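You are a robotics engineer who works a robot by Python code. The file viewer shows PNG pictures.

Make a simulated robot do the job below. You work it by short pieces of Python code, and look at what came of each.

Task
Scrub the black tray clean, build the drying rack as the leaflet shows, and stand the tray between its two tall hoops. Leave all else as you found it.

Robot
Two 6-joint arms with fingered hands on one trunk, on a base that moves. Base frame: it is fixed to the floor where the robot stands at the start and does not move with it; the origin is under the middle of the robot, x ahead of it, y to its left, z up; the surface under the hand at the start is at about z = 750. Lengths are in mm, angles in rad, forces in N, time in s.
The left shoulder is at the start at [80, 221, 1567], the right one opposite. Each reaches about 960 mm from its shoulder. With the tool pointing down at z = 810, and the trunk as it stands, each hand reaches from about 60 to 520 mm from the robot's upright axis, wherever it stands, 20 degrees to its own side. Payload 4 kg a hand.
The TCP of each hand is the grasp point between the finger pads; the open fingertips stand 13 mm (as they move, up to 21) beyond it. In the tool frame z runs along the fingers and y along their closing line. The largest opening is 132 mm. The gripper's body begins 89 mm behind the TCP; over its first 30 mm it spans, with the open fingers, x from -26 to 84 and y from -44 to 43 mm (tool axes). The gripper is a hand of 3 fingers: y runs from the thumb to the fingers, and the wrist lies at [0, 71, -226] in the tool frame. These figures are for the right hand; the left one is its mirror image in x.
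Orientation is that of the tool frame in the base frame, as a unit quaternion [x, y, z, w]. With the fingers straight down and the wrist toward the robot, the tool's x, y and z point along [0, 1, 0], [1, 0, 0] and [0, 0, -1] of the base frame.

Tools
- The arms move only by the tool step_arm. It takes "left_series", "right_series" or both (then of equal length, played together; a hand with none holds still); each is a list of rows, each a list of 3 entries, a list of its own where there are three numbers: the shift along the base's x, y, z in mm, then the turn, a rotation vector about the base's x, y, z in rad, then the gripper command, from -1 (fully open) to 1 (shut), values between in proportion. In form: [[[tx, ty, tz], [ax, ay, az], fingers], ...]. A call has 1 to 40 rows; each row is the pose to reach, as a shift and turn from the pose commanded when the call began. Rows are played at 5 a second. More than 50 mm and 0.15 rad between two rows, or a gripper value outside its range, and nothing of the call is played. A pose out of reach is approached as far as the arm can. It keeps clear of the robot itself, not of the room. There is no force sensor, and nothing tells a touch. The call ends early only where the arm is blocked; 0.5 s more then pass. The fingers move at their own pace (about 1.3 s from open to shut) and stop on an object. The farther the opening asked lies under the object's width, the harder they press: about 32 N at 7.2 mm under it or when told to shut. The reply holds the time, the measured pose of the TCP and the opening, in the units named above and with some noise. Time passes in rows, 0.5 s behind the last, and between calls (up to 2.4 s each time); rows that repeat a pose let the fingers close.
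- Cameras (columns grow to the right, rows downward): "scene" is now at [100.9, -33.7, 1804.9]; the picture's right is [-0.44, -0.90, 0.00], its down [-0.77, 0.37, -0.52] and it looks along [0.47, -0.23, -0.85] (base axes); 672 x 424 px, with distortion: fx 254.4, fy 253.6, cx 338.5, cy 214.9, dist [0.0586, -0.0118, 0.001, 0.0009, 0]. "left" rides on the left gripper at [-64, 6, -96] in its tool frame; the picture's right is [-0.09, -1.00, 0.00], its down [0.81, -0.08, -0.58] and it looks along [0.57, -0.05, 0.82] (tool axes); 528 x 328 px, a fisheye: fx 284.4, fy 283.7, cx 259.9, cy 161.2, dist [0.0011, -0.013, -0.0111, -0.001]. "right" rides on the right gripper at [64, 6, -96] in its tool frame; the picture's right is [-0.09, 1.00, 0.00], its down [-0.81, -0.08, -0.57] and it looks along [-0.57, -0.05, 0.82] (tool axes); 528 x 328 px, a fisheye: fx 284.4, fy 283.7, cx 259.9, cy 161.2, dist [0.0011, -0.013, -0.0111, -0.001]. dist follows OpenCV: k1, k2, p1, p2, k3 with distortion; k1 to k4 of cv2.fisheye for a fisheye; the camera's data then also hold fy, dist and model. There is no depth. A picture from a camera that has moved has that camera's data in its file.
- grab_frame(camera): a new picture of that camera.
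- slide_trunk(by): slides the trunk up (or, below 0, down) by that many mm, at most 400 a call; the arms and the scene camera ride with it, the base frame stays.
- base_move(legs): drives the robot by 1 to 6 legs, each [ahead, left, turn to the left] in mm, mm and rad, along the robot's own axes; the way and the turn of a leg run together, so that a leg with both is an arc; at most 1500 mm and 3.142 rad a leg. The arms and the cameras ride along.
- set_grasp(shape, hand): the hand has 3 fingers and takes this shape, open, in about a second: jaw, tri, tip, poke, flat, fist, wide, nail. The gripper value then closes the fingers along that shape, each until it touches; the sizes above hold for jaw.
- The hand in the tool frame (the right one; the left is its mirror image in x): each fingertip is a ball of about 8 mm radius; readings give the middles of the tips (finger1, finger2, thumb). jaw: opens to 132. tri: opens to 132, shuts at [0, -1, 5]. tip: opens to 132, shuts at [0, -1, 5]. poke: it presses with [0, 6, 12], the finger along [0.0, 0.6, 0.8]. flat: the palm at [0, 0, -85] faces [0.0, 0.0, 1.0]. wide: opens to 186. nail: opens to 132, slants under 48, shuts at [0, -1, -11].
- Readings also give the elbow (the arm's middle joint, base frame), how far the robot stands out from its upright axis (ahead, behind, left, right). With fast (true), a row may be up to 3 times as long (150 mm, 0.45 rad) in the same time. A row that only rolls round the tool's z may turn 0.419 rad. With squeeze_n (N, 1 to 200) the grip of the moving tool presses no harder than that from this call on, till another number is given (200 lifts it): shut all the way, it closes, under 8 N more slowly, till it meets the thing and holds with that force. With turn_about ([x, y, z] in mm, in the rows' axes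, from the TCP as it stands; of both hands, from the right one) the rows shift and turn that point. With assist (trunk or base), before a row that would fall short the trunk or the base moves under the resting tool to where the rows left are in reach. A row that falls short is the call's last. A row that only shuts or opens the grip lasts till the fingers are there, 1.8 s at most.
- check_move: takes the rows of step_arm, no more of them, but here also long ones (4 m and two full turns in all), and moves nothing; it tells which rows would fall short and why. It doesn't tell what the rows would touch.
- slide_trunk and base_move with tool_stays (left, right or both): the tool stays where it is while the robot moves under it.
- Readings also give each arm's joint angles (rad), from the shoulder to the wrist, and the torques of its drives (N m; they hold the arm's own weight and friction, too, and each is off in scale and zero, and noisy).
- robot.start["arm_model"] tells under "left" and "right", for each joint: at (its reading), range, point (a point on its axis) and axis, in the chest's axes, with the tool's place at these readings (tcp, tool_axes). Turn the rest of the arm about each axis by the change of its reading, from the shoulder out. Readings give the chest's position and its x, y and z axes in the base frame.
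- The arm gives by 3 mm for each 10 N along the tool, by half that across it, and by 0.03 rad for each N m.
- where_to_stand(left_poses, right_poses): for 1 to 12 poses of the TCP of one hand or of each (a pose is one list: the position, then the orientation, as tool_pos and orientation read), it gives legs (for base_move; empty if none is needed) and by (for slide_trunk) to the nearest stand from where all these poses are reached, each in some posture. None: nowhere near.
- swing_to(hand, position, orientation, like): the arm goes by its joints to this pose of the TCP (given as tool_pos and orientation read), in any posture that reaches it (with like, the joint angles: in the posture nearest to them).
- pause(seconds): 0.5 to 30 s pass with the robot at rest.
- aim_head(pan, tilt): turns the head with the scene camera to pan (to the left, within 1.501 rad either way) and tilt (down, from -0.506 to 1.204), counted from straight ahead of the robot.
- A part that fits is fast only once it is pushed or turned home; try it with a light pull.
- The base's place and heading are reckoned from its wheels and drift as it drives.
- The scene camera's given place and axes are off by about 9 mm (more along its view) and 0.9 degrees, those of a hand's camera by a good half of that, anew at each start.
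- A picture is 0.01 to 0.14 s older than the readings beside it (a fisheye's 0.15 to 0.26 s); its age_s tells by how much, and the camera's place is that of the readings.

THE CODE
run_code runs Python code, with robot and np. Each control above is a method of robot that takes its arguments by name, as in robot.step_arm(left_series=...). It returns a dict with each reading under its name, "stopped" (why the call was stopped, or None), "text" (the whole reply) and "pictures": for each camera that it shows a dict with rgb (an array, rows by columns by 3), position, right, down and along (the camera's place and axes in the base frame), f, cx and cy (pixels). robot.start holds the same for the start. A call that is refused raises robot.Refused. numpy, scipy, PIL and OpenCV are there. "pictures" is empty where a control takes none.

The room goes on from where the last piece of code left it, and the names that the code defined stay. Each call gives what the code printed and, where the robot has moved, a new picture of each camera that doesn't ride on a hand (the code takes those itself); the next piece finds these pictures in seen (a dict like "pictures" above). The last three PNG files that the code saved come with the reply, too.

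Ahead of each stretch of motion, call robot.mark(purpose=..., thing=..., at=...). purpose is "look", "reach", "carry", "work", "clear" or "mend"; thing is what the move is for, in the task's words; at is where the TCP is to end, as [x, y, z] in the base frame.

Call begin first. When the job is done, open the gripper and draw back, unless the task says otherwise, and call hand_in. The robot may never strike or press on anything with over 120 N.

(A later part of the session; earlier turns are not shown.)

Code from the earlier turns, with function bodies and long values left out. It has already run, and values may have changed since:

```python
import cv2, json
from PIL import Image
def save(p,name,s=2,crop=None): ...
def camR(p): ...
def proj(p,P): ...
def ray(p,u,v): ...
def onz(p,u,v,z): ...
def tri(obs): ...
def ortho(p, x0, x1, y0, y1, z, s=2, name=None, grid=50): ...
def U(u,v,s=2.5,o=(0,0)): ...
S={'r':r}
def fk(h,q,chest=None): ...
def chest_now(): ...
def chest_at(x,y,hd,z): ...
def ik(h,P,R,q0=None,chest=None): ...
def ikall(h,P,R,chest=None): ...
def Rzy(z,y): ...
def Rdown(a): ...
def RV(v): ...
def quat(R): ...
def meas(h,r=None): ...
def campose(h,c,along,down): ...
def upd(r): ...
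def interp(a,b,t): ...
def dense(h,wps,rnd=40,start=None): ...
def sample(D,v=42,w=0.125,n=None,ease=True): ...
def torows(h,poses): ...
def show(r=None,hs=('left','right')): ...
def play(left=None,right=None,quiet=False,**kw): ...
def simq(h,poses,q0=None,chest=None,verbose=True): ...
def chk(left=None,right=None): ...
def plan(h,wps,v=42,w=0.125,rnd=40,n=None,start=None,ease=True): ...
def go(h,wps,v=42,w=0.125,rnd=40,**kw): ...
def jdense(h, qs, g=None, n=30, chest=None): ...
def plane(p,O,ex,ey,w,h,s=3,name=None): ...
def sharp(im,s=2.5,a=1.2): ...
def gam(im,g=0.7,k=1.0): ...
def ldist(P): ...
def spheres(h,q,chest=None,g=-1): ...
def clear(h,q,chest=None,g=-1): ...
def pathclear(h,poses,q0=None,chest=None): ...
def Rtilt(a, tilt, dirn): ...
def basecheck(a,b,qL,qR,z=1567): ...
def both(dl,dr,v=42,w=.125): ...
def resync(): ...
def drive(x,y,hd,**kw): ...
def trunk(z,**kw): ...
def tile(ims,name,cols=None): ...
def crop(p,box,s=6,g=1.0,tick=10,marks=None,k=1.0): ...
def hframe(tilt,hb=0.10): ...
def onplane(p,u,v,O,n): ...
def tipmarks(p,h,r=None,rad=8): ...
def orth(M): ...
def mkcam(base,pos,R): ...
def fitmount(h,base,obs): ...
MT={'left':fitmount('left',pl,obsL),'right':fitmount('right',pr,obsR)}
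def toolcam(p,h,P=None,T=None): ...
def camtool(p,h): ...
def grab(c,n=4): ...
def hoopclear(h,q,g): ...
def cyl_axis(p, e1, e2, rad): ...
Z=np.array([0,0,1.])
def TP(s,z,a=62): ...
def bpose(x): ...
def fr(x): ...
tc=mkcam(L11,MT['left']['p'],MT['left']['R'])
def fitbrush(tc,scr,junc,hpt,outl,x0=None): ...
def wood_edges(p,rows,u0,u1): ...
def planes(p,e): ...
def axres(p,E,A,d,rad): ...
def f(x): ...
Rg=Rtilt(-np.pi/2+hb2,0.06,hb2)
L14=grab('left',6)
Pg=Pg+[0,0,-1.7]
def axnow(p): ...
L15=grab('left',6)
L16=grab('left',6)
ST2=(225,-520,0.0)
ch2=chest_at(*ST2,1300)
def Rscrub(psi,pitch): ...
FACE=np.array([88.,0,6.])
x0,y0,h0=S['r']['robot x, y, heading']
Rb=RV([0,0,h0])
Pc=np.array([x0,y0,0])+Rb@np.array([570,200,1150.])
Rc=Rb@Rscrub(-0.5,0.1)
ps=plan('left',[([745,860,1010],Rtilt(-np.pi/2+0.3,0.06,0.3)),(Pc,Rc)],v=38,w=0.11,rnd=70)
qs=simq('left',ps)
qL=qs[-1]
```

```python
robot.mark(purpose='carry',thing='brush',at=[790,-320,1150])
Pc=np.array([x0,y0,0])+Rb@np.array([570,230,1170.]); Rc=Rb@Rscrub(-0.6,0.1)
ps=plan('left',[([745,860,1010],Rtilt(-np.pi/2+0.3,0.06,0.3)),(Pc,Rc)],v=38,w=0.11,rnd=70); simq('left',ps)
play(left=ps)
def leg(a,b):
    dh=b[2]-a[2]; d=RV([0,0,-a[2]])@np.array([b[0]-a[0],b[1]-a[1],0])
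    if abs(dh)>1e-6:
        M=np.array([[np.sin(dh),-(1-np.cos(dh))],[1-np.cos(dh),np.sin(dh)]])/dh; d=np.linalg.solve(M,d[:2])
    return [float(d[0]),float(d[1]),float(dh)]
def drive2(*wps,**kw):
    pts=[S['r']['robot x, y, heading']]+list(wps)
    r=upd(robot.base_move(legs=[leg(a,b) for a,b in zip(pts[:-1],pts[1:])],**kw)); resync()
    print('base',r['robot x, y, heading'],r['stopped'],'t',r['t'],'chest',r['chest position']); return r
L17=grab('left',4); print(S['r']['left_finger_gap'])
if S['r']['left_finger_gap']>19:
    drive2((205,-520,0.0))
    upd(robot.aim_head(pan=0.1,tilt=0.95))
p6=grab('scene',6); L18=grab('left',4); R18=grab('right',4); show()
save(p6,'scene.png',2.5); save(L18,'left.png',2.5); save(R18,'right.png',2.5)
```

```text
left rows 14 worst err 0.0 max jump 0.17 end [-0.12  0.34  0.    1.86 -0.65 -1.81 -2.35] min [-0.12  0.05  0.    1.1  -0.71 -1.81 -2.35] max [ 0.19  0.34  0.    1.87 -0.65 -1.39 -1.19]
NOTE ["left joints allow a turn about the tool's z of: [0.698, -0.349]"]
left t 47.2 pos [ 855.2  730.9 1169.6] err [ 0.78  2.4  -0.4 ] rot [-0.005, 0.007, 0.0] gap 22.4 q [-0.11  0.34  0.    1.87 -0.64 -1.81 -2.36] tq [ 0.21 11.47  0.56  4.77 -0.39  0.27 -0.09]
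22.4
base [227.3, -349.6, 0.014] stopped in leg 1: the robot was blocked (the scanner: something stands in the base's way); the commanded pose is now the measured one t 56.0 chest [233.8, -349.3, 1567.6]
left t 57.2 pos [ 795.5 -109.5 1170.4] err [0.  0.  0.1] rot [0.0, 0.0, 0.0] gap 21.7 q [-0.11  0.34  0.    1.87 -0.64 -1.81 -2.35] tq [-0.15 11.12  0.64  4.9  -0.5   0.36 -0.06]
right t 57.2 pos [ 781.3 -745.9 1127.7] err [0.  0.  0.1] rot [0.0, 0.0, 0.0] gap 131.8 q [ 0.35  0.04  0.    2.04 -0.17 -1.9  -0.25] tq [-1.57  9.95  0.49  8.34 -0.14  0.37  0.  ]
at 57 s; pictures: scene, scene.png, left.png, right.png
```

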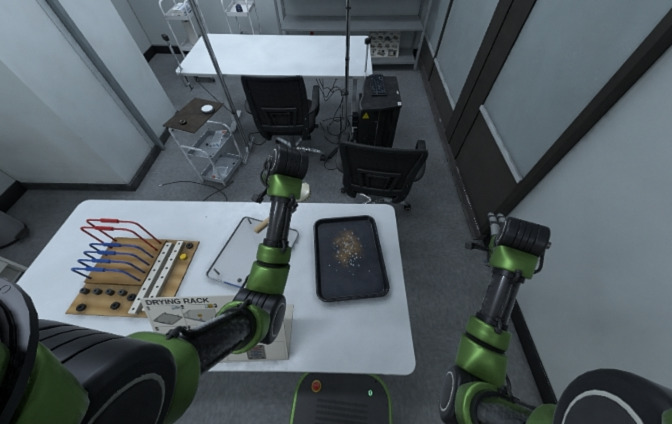

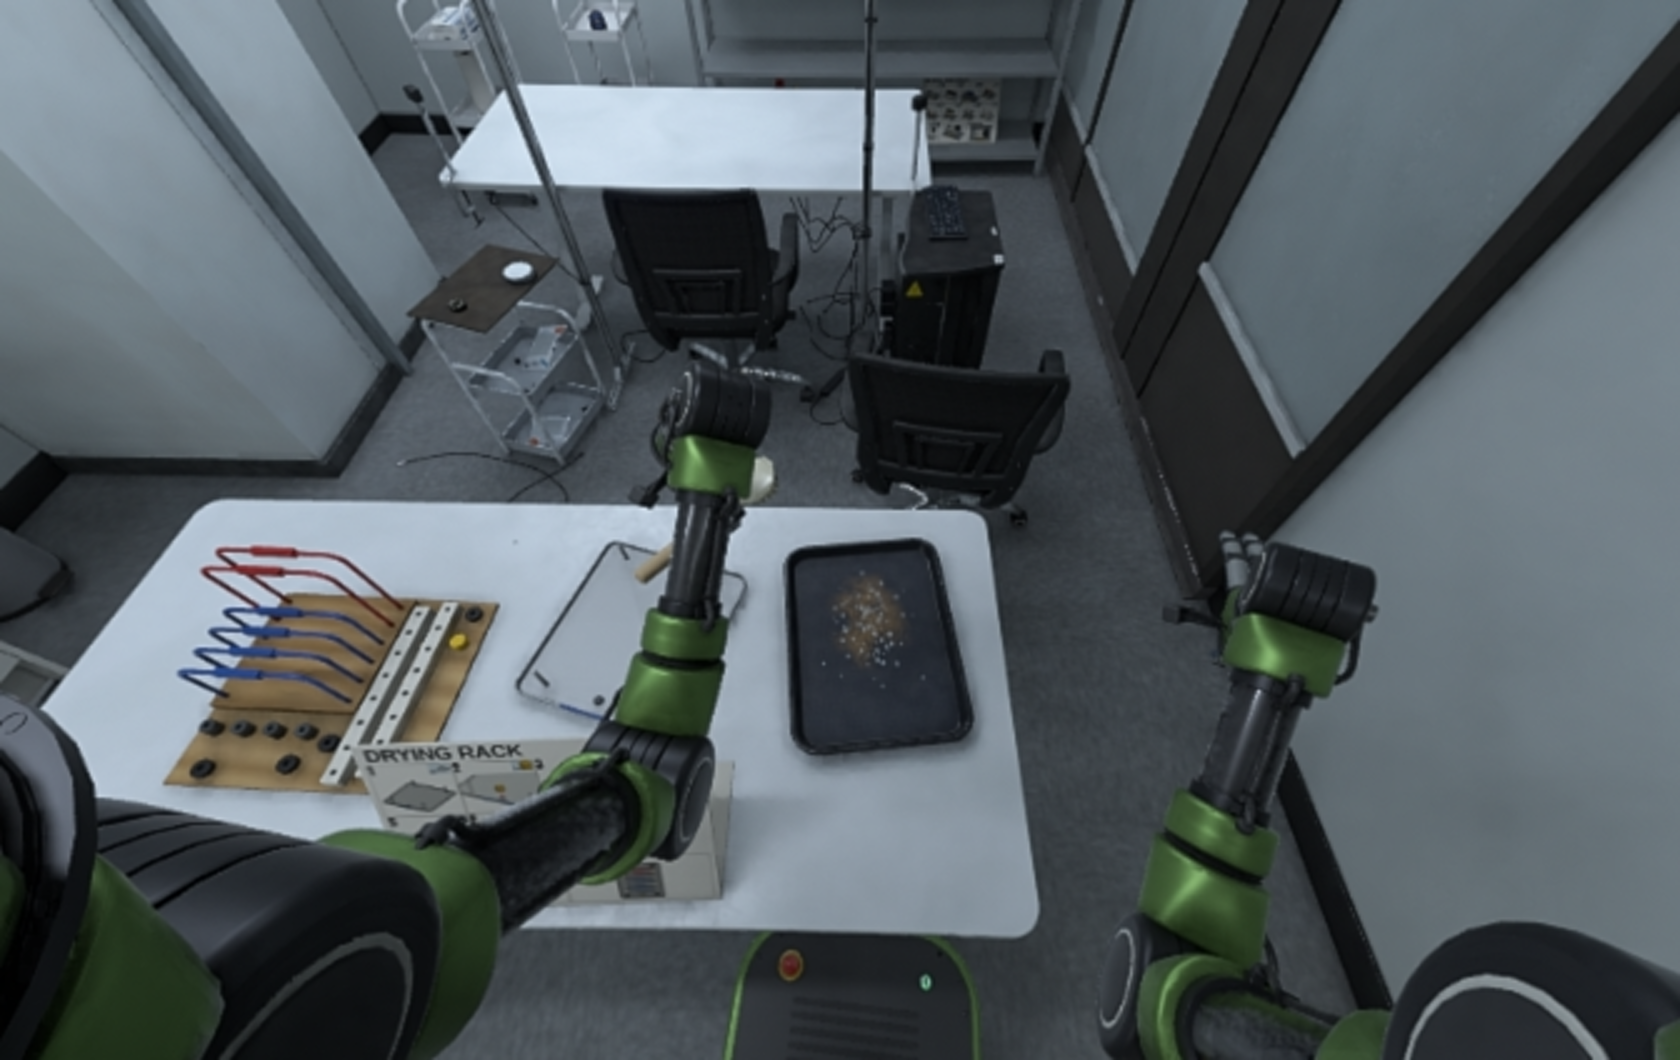

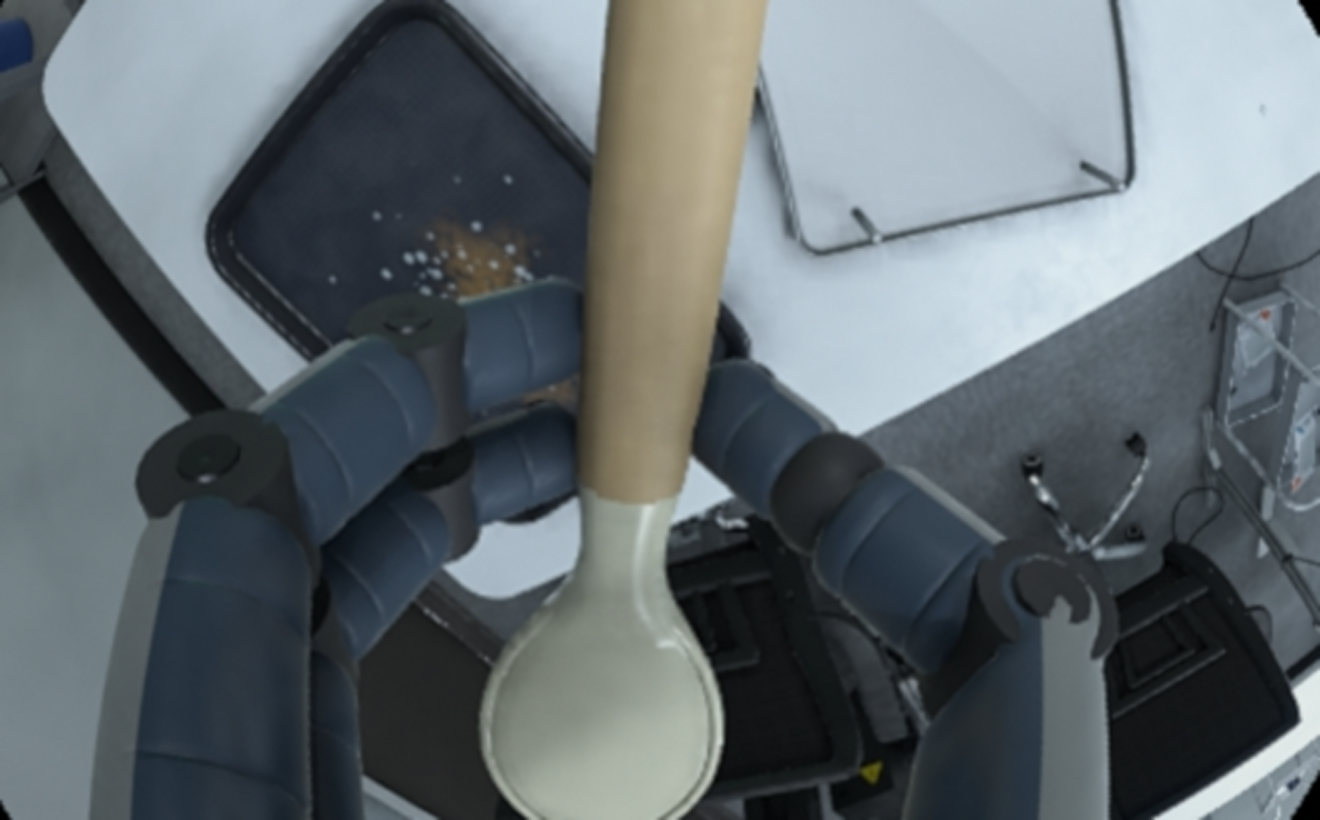

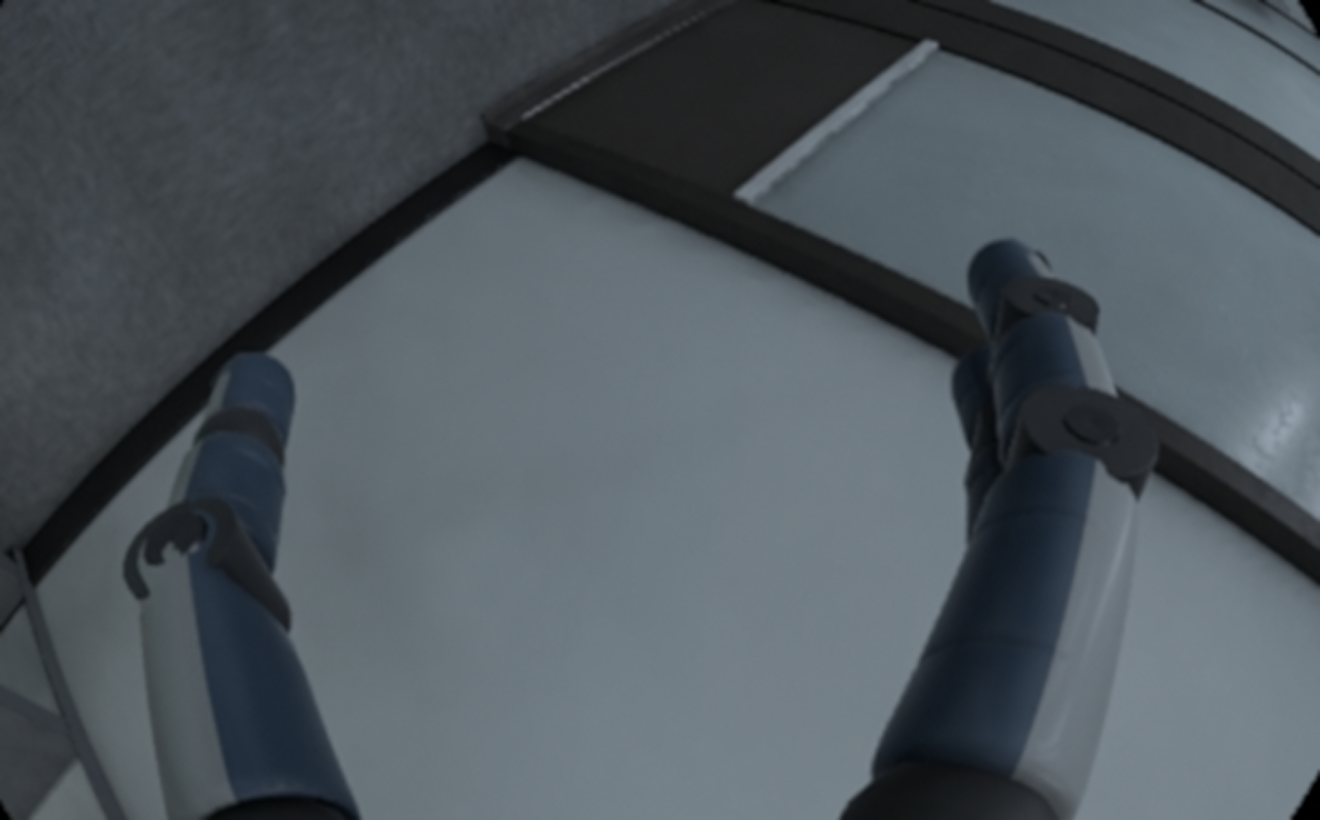

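```python
ortho(p6,400,1250,-700,400,752,1.4,'a.png',grid=50)
print('leaf TR',onz(p6,*U(693,737),1000),'TL',onz(p6,*U(356,744),1000),'BR',onz(p6,*U(722,897),750),'back R',onz(p6,*U(735,762),750))
ST2=(227,-350,-0.5); ch2=chest_at(*ST2,1380)
for psi in (-0.6,-0.9):
  for H in ([1025,-310],[980,-385],[820,-235],[790,-400]):
    R=Rscrub(psi,0.42); P=np.r_[H,754]-R@FACE
    q,e=ik('left',P,R,[0,0.6,0,1,-0.7,-1.3,-1.9],ch2); print(psi,H,P,round(e,1),q,int(clear('left',q,ch2,0.8)['leaf']))
qL=S['r']['left_joint angles']; qR=S['r']['right_joint angles']
basecheck(S['r']['robot x, y, heading'],ST2,qL,qR); basecheck(ST2,ST2,qL,qR,1380)
print(fk('left',qL,ch2)[:2],fk('right',qR,ch2)[0])
for a in (0.2,0.2+np.pi/2,0.2+np.pi/2+0.4,0.2-np.pi/2):
  for tl_ in (0,0.4):
    print(a,tl_,[q for q in ikall('right',np.array([745,-490,770.]),Rtilt(a,tl_,0.2),ch2) if q[5]<0])
```

```text
leaf TR [ 586.57 -115.53 1000.  ] TL [ 536.31  294.14 1000.  ] BR [ 442.6  -147.75  750.  ] back R [ 629.08 -124.09  750.  ]
-0.6 [1025, -310] [ 958.77 -264.69  790.62] 0.0 [ 0.21  0.75  0.    0.55 -0.78 -1.43 -1.85] 146
-0.6 [980, -385] [ 913.77 -339.69  790.62] 0.0 [ 0.07  0.65  0.    0.72 -0.75 -1.59 -1.8 ] 144
-0.6 [820, -235] [ 753.77 -189.69  790.62] 0.0 [ 0.25  0.    0.    1.67 -0.78 -1.68 -2.13] 48
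-0.6 [790, -400] [ 723.77 -354.69  790.62] 0.0 [-0.15  0.13  0.    1.52 -0.74 -1.94 -1.82] 94
-0.9 [1025, -310] [ 975.12 -247.14  790.62] 0.0 [ 0.23  0.64  0.    0.75 -0.79 -1.28 -2.14] 111
-0.9 [980, -385] [ 930.12 -322.14  790.62] 0.0 [ 0.08  0.56  0.    0.88 -0.78 -1.42 -2.07] 118
-0.9 [820, -235] [ 770.12 -172.14  790.62] 0.0 [ 0.27 -0.04  0.    1.72 -0.74 -1.46 -2.37] 44
-0.9 [790, -400] [ 740.12 -337.14  790.62] 0.0 [-0.15  0.07  0.    1.59 -0.77 -1.74 -2.06] 93
base path clear {'leftleaf': 180, 'leftred': 601, 'leftblue': 637, 'rightleaf': 483, 'rightred': 1146, 'rightblue': 1124}
base path clear {'leftleaf': 110, 'leftred': 790, 'leftblue': 774, 'rightleaf': 509, 'rightred': 1214, 'rightblue': 1163}
(array([ 839.74, -419.39,  985.18]), array([[ 0.46, -0.89, -0.02],
       [-0.89, -0.46,  0.03],
       [-0.04,  0.01, -1.  ]])) [ 512.18 -966.47  943.19]
0.2 0 []
0.2 0.4 [array([-0.67,  0.44,  0.  ,  1.09, -0.01, -1.83, -0.03])]
1.7707963267948965 0 [array([-0.8 ,  0.54,  0.  ,  0.9 , -0.69, -1.53, -1.41])]
1.7707963267948965 0.4 [array([-0.81,  0.25,  0.  ,  1.28, -0.77, -1.32, -1.19])]
2.1707963267948966 0 [array([-0.79,  0.43,  0.  ,  1.07, -0.68, -1.32, -1.77])]
2.1707963267948966 0.4 [array([-0.81,  0.18,  0.  ,  1.35, -0.83, -1.06, -1.48])]
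-1.3707963267948966 0 [array([-0.54,  0.56,  0.  ,  0.87,  0.69, -1.56,  1.36])]
-1.3707963267948966 0.4 [array([-0.52,  0.27,  0.  ,  1.26,  0.78, -1.37,  1.14])]
at 57 s; pictures: a.png
```

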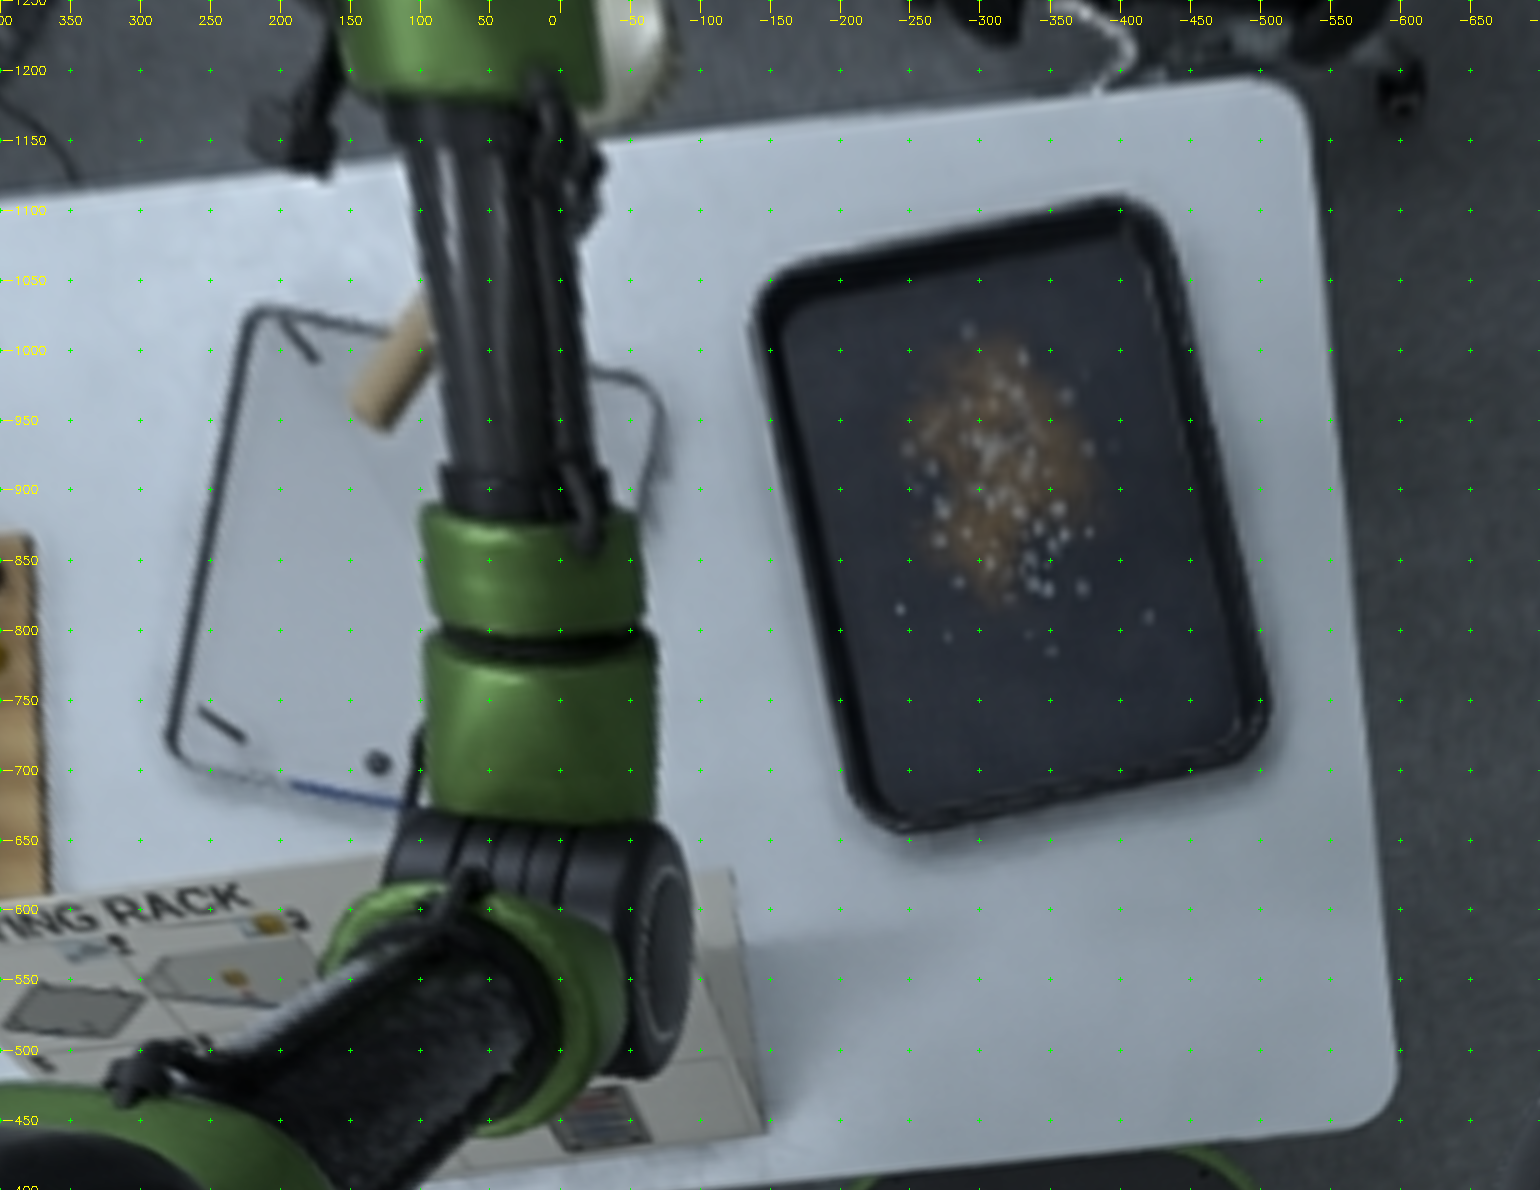

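```python
robot.mark(purpose='carry',thing='brush',at=[830,-430,985])
r=drive2((215,-365,-0.5))
if not r['stopped']:
    trunk(1375)
    upd(robot.aim_head(pan=0.35,tilt=0.95))
p7=grab('scene',6); L19=grab('left',4); R19=grab('right',4); show()
save(p7,'scene.png',2.5); save(L19,'left.png',2.5)
```

```text
base [219.2, -366.1, -0.495] None t 59.2 chest [223.3, -367.0, 1567.5]
chest [221.7, -368.2, 1374.7] None
left t 63.4 pos [ 828.8 -429.3  979.1] err [-1.3  1.7  0. ] rot [0.0, 0.0, 0.0] gap 21.2 q [-0.11  0.34  0.    1.87 -0.64 -1.81 -2.35] tq [-0.19 11.08  0.6   4.96 -0.5   0.34 -0.07]
right t 63.4 pos [ 508.1 -979.9  936.8] err [ 0.1 -0.3 -0.3] rot [0.001, -0.001, -0.002] gap 131.8 q [ 0.35  0.04  0.    2.04 -0.17 -1.9  -0.25] tq [-1.27  9.81  0.84  8.1  -0.16  0.4   0.01]
at 63 s; pictures: scene, scene.png, left.png
```

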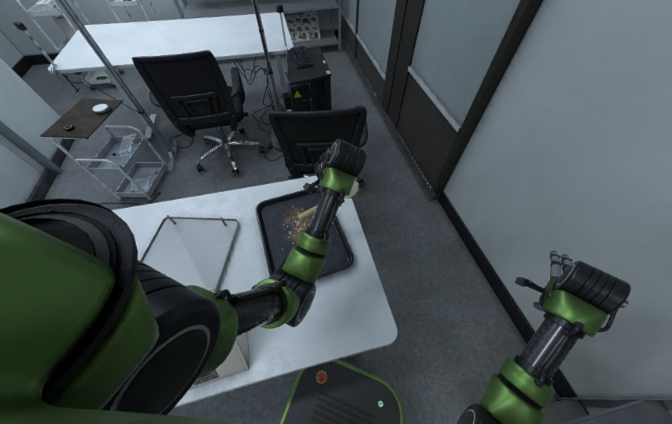

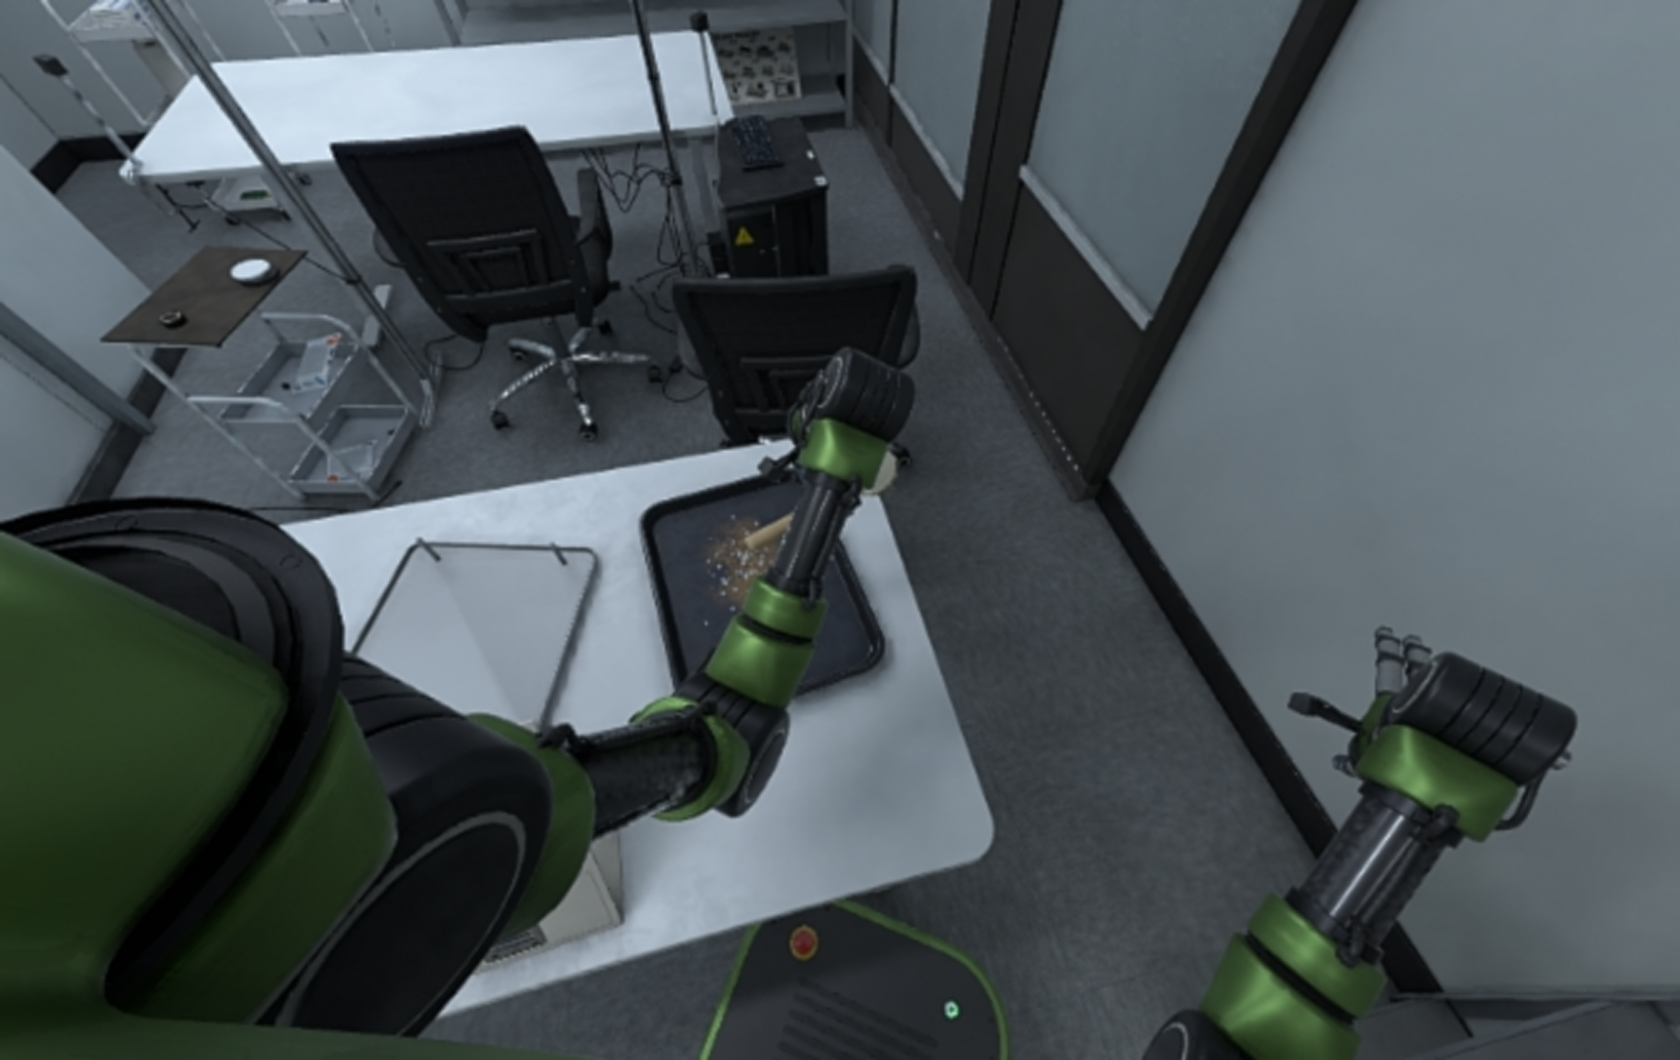

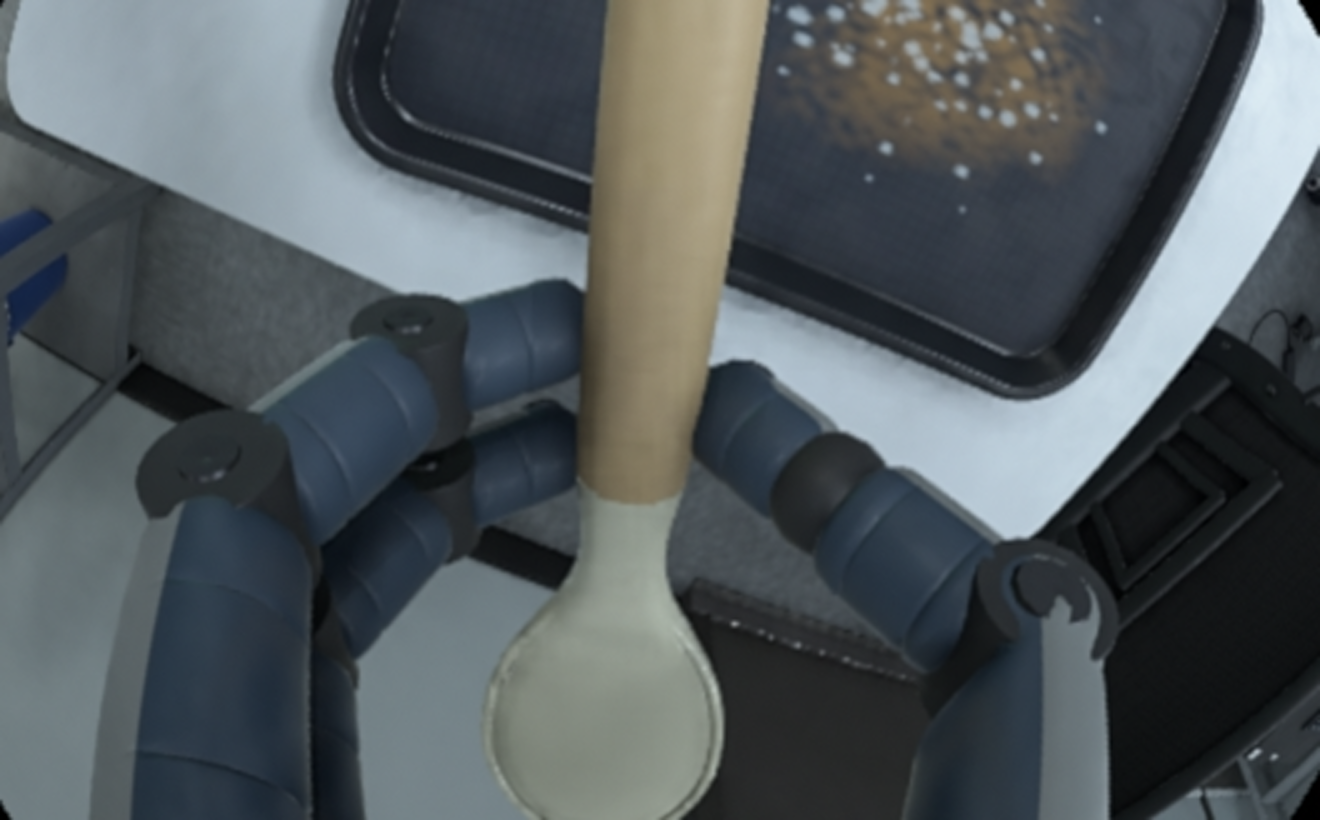

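```python
L19c=toolcam(L19,'left',*camtool(L19,'left'))
ortho(L19c,650,1150,-550,-100,752,2.4,'a.png',grid=50)
def armdist(qL,qR,gl=0.8,gr=0.3,chest=None):
    a=spheres('left',qL,chest,gl); b=spheres('right',qR,chest,gr)
    return (np.linalg.norm(a[:,None,:3]-b[None,:,:3],axis=2)-a[:,None,3]-b[None,:,3]).min()
QL=[]
for H in ([1025,-310],[980,-385],[820,-235],[790,-350],[810,-410],[880,-385]):
    R=Rscrub(-0.9,0.42); P=np.r_[H,754]-R@FACE; q,e=ik('left',P,R); QL.append(q); print(H,round(e,1),int(clear('left',q,None,0.8)['leaf']),end='; ')
print()
for name,P,R in [('a',[735,-455,765],Rtilt(0.6+np.pi/2,0.45,0.6)),('b',[735,-455,765],RV(0.35*np.array([0.83,0.56,0]))@Rtilt(0.6+np.pi/2,0.45,0.6)),
                 ('c',[735,-455,765],Rtilt(1.1+np.pi/2,0.5,1.1)),('d',[735,-455,765],RV(0.3*np.array([0.45,0.89,0]))@Rtilt(1.1+np.pi/2,0.5,1.1)),('e',[735,-455,765],Rtilt(-1.37,0.4,0.2))]:
    for q in ikall('right',np.array(P,float),R):
        if q[5]<0: print(name,q,[int(armdist(x,q)) for x in QL],'cam',P+R@MT['right']['p'],'wrist',fk('right',q)[2][5])
```

```text
[1025, -310] 0.0 120; [980, -385] 0.0 126; [820, -235] 0.0 52; [790, -350] 0.0 94; [810, -410] 0.0 105; [880, -385] 0.0 99; 
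a [-0.82  0.2   0.    1.35 -0.67 -1.04 -1.48] [92, 37, 93, 5, -23, 7] cam [ 640.85 -503.93  829.99] wrist [ 614.   -452.11  968.16]
b [-0.67  0.27  0.    1.29 -0.23 -1.08 -1.7 ] [120, 65, 135, 21, -6, 47] cam [ 653.74 -523.03  830.19] wrist [ 655.38 -513.46  979.86]
c [-0.67  0.18  0.    1.36 -0.15 -0.71 -2.24] [144, 87, 157, 48, 23, 68] cam [ 674.42 -545.85  824.64] wrist [ 622.84 -519.42  962.95]
d [-0.6   0.32  0.    1.2   0.1  -0.94 -2.35] [144, 93, 159, 42, 0, 65] cam [ 690.63 -554.05  825.84] wrist [ 677.72 -547.16  975.08]
e [-0.61  0.28  0.    1.25  0.76 -1.29  1.21] [133, 81, 126, 30, 4, 50] cam [ 757.82 -463.36  887.03] wrist [ 663.01 -541.81  972.79]
at 63 s; pictures: a.png
```

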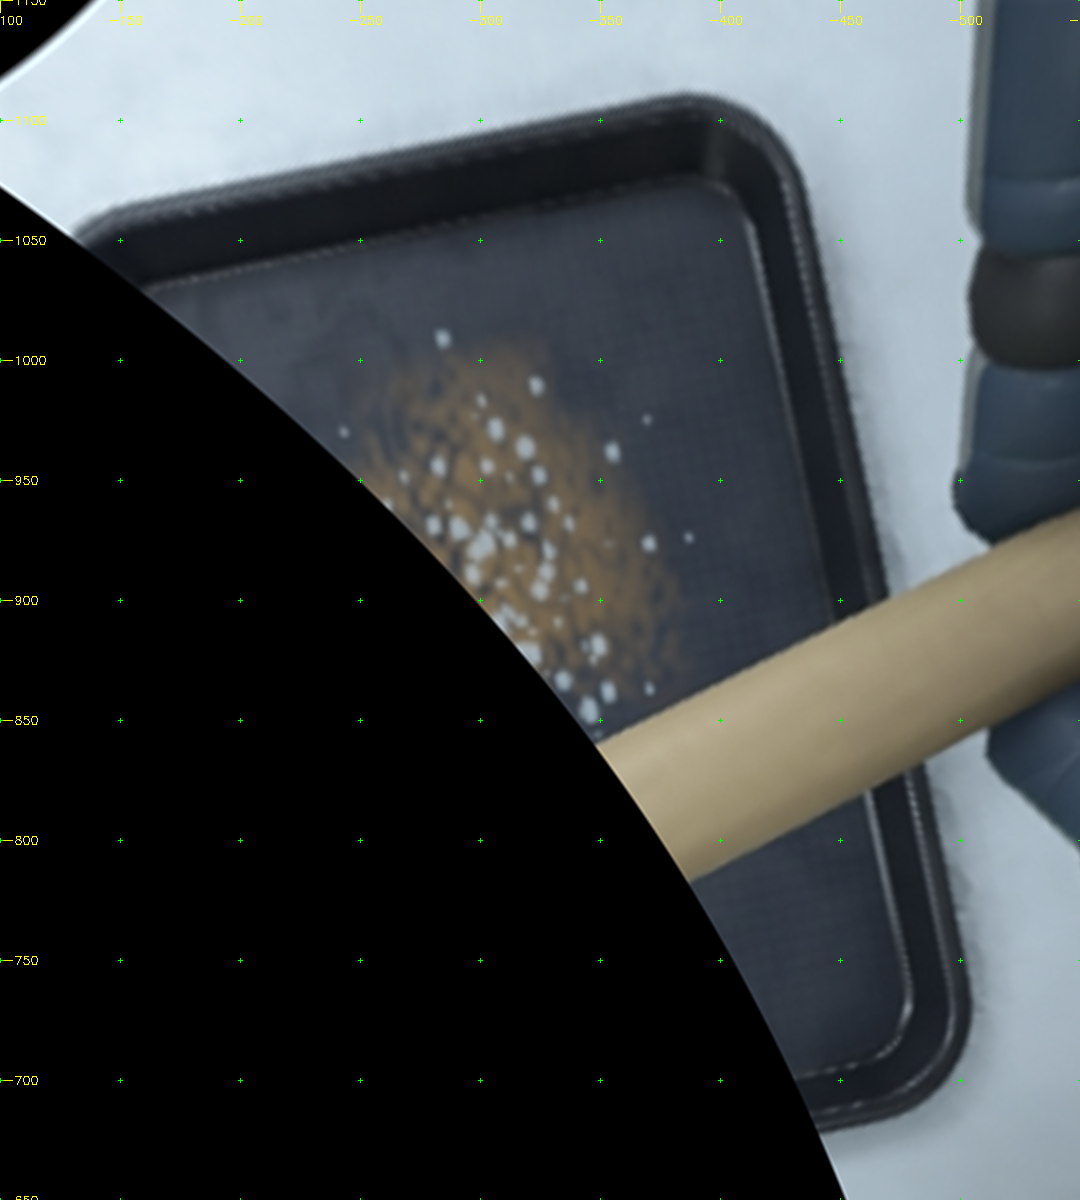

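```python
psi=-0.9; Rs=Rscrub(psi,0.42)
PL=np.array([880,-300,754+55])-Rs@FACE
RH=Rtilt(1.05+np.pi/2,0.5,1.05); PH=np.array([750,-440,770.])
PR=PH-RH[:,2]*55
qr,e=ik('right',PR,RH,[-0.67,0.18,0,1.36,-0.15,-0.71,-2.24]); print(qr,e)
dr=jdense('right',[qr],g=0.25); dl=dense('left',[(PL,Rs)])
B=both(dl,dr); a=pathclear('left',B['left']); b=pathclear('right',B['right'])
print([int(armdist(x,y,0.8,g[2])) for x,y,g in zip(a,b,B['right'])]); print([int((lambda s:(s[:,2]-s[:,3]).min())(spheres('right',y,None,g[2]))) for y,g in zip(b,B['right'])])
r=chk(**B)
```

```text
[-0.67  0.16  0.    1.53 -0.17 -0.88 -2.21] 2.5540190390647993e-13
left rows 26 worst err 0.0 max jump 0.02 end [ 0.19  0.19  0.    1.62 -0.75 -1.6  -2.41] min [-0.11  0.19  0.    1.62 -0.75 -1.81 -2.41] max [ 0.19  0.34  0.    1.86 -0.64 -1.6  -2.35]
  clear {'leaf': 78, 'red': 730, 'blue': 730}
right rows 26 worst err 0.0 max jump 0.08 end [-0.67  0.16  0.    1.53 -0.17 -0.88 -2.21] min [-0.67  0.05  0.    1.53 -0.17 -1.88 -2.21] max [ 0.32  0.16  0.    2.03 -0.17 -0.88 -0.29]
  clear {'leaf': 338, 'red': 966, 'blue': 963}
[305, 305, 305, 305, 305, 305, 305, 305, 305, 305, 295, 283, 269, 255, 243, 232, 222, 214, 204, 193, 180, 167, 153, 139, 127, 122]
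[868, 867, 865, 863, 862, 860, 858, 856, 854, 852, 850, 848, 846, 843, 840, 837, 834, 831, 828, 824, 821, 817, 813, 809, 806, 804]
every row is in reach
left fingertips at the last pose, as now bent (base frame): [[811.0, -235.0, 845.0], [824.0, -252.0, 836.0], [841.0, -226.0, 842.0]]
right fingertips at the last pose, as now bent (base frame): [[668.0, -433.0, 807.0], [678.0, -415.0, 818.0], [802.0, -499.0, 813.0]]
at 63 s; pictures: scene
```

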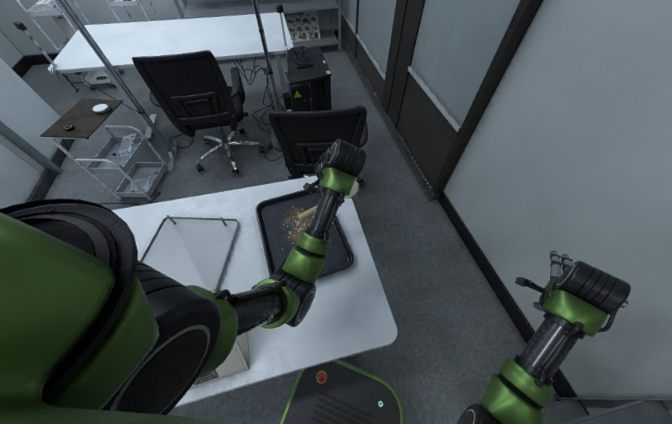

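```python
robot.mark(purpose='reach',thing='black tray',at=PR.tolist())
B=both(dl,dr,v=46,w=0.14); play(**B)
L20=grab('left',6); R20=grab('right',6); L20c=toolcam(L20,'left',*camtool(L20,'left'))
Image.fromarray(crop(L20,(0,0,528,328),3,.8,20)).save('a.png'); Image.fromarray(crop(R20,(0,0,528,328),3,.8,20,tipmarks(toolcam(R20,'right'),'right'))).save('b.png')
print(S['r']['right_fingertips'],camtool(R20,'right')[0]-meas('right')[0],camtool(L20,'left')[0]-meas('left')[0])
```

```text
NOTE ["left joints allow a turn about the tool's z of: [0.524, -0.698]", "right joints allow a turn about the tool's z of: [5.585, -0.524]"]
left t 69.3 pos [ 830.1 -234.6  842.8] err [-0.02  2.54 -2.82] rot [-0.003, -0.001, -0.006] gap 21.0 q [ 0.19  0.18  0.    1.62 -0.75 -1.59 -2.41] tq [-0.55  9.93  0.54  5.28 -0.79  0.1  -0.08]
right t 69.3 pos [ 737.4 -462.8  817.7] err [ 0.52  0.07 -0.57] rot [0.0, 0.001, -0.002] gap 48.8 q [-0.67  0.16  0.    1.54 -0.17 -0.88 -2.2 ] tq [-0.83 12.77  0.51  9.04 -0.03  0.68 -0.02]
[[11.5, 33.0, 4.7], [-12.3, 33.4, 5.5], [0.1, -34.1, 4.3]] [-0.41  1.4   1.27] [ 2.13 -1.45  0.78]
at 69 s; pictures: scene, a.png, b.png
```

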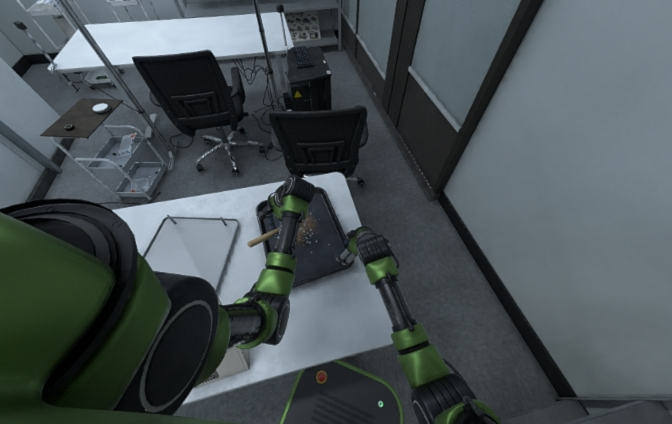

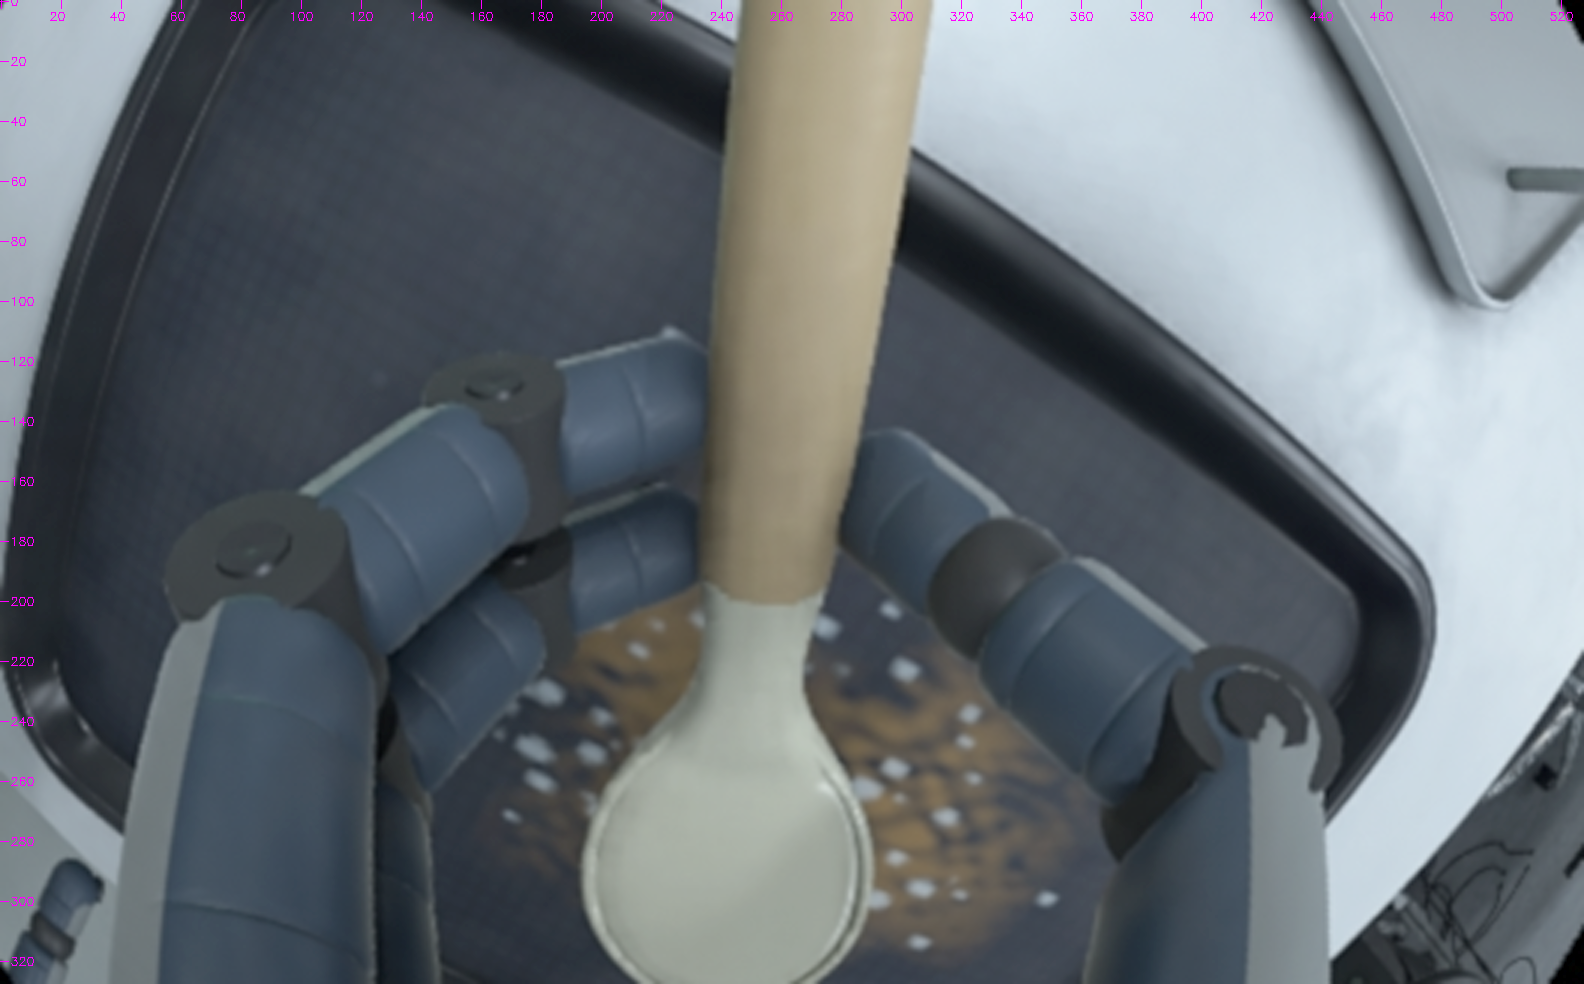

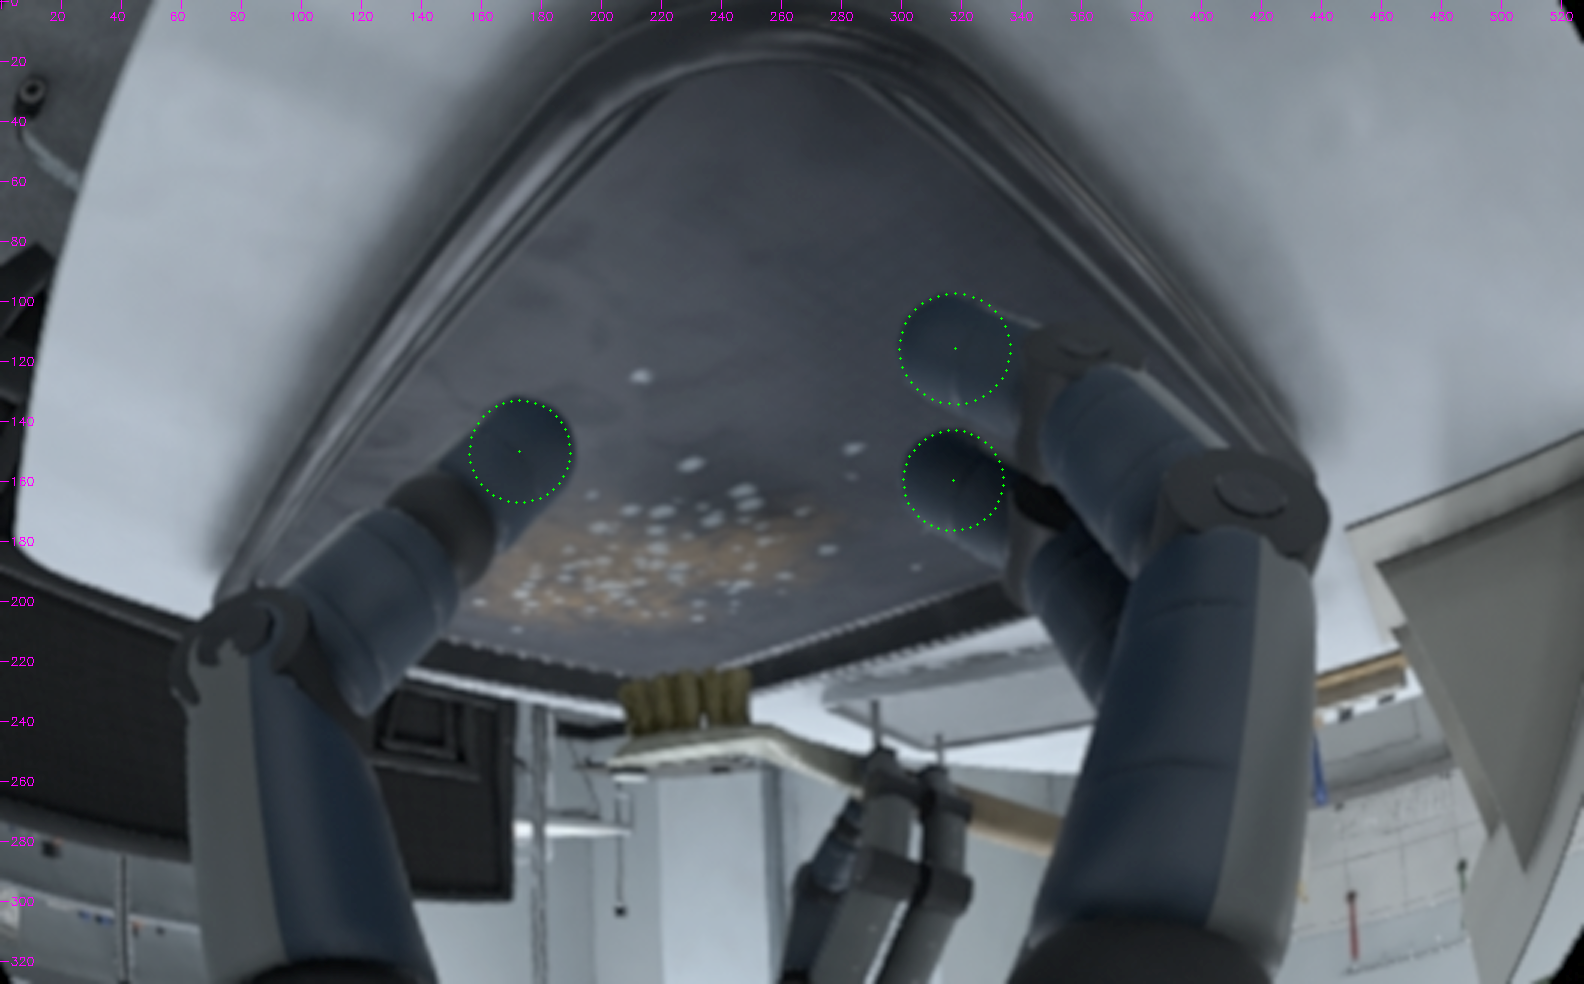

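```python
R20c=toolcam(R20,'right',*camtool(R20,'right'))
def sideview(Rc,name=None,zc=800,s=7,w=190,h=120):
    P,T=meas('left'); d=T[:,0].copy(); d[2]=0; d/=np.linalg.norm(d); O=np.r_[(P+40*d)[:2],zc]
    im=np.ascontiguousarray(gam(plane(Rc,O,d,Z,w,h,s),0.7))
    for z in range(int(zc-h/2),int(zc+h/2)+1,10):
        r=int((zc+h/2-z)*s); cv2.line(im,(0,r),(im.shape[1],r),(255,0,255) if z%50==0 else (90,90,90),1); cv2.putText(im,str(z),(2,r-2),0,.45,(255,255,0),1)
    for a in range(-50,140,10):
        c=int((a-40+w/2)*s); cv2.line(im,(c,0),(c,8),(255,255,0),1); cv2.putText(im,str(a),(c-8,20),0,.4,(255,255,0),1)
    if name: Image.fromarray(im).save(name)
    return im
sideview(R20c,'a.png',820)
ims=[]
for z in (748,752,756):
    A=ortho(R20c,770,1030,-440,-220,z,2.6,grid=0); B=ortho(L20c,770,1030,-440,-220,z,2.6,grid=0); C=ortho(L19c,770,1030,-440,-220,z,2.6,grid=0)
    ims.append(np.clip(np.stack([A[...,2]*1.8,B[...,2]*1.3,C[...,2]*1.3],2),0,255).astype(np.uint8))
tile(ims,'b.png')
```

```text
at 69 s; pictures: a.png, b.png
```

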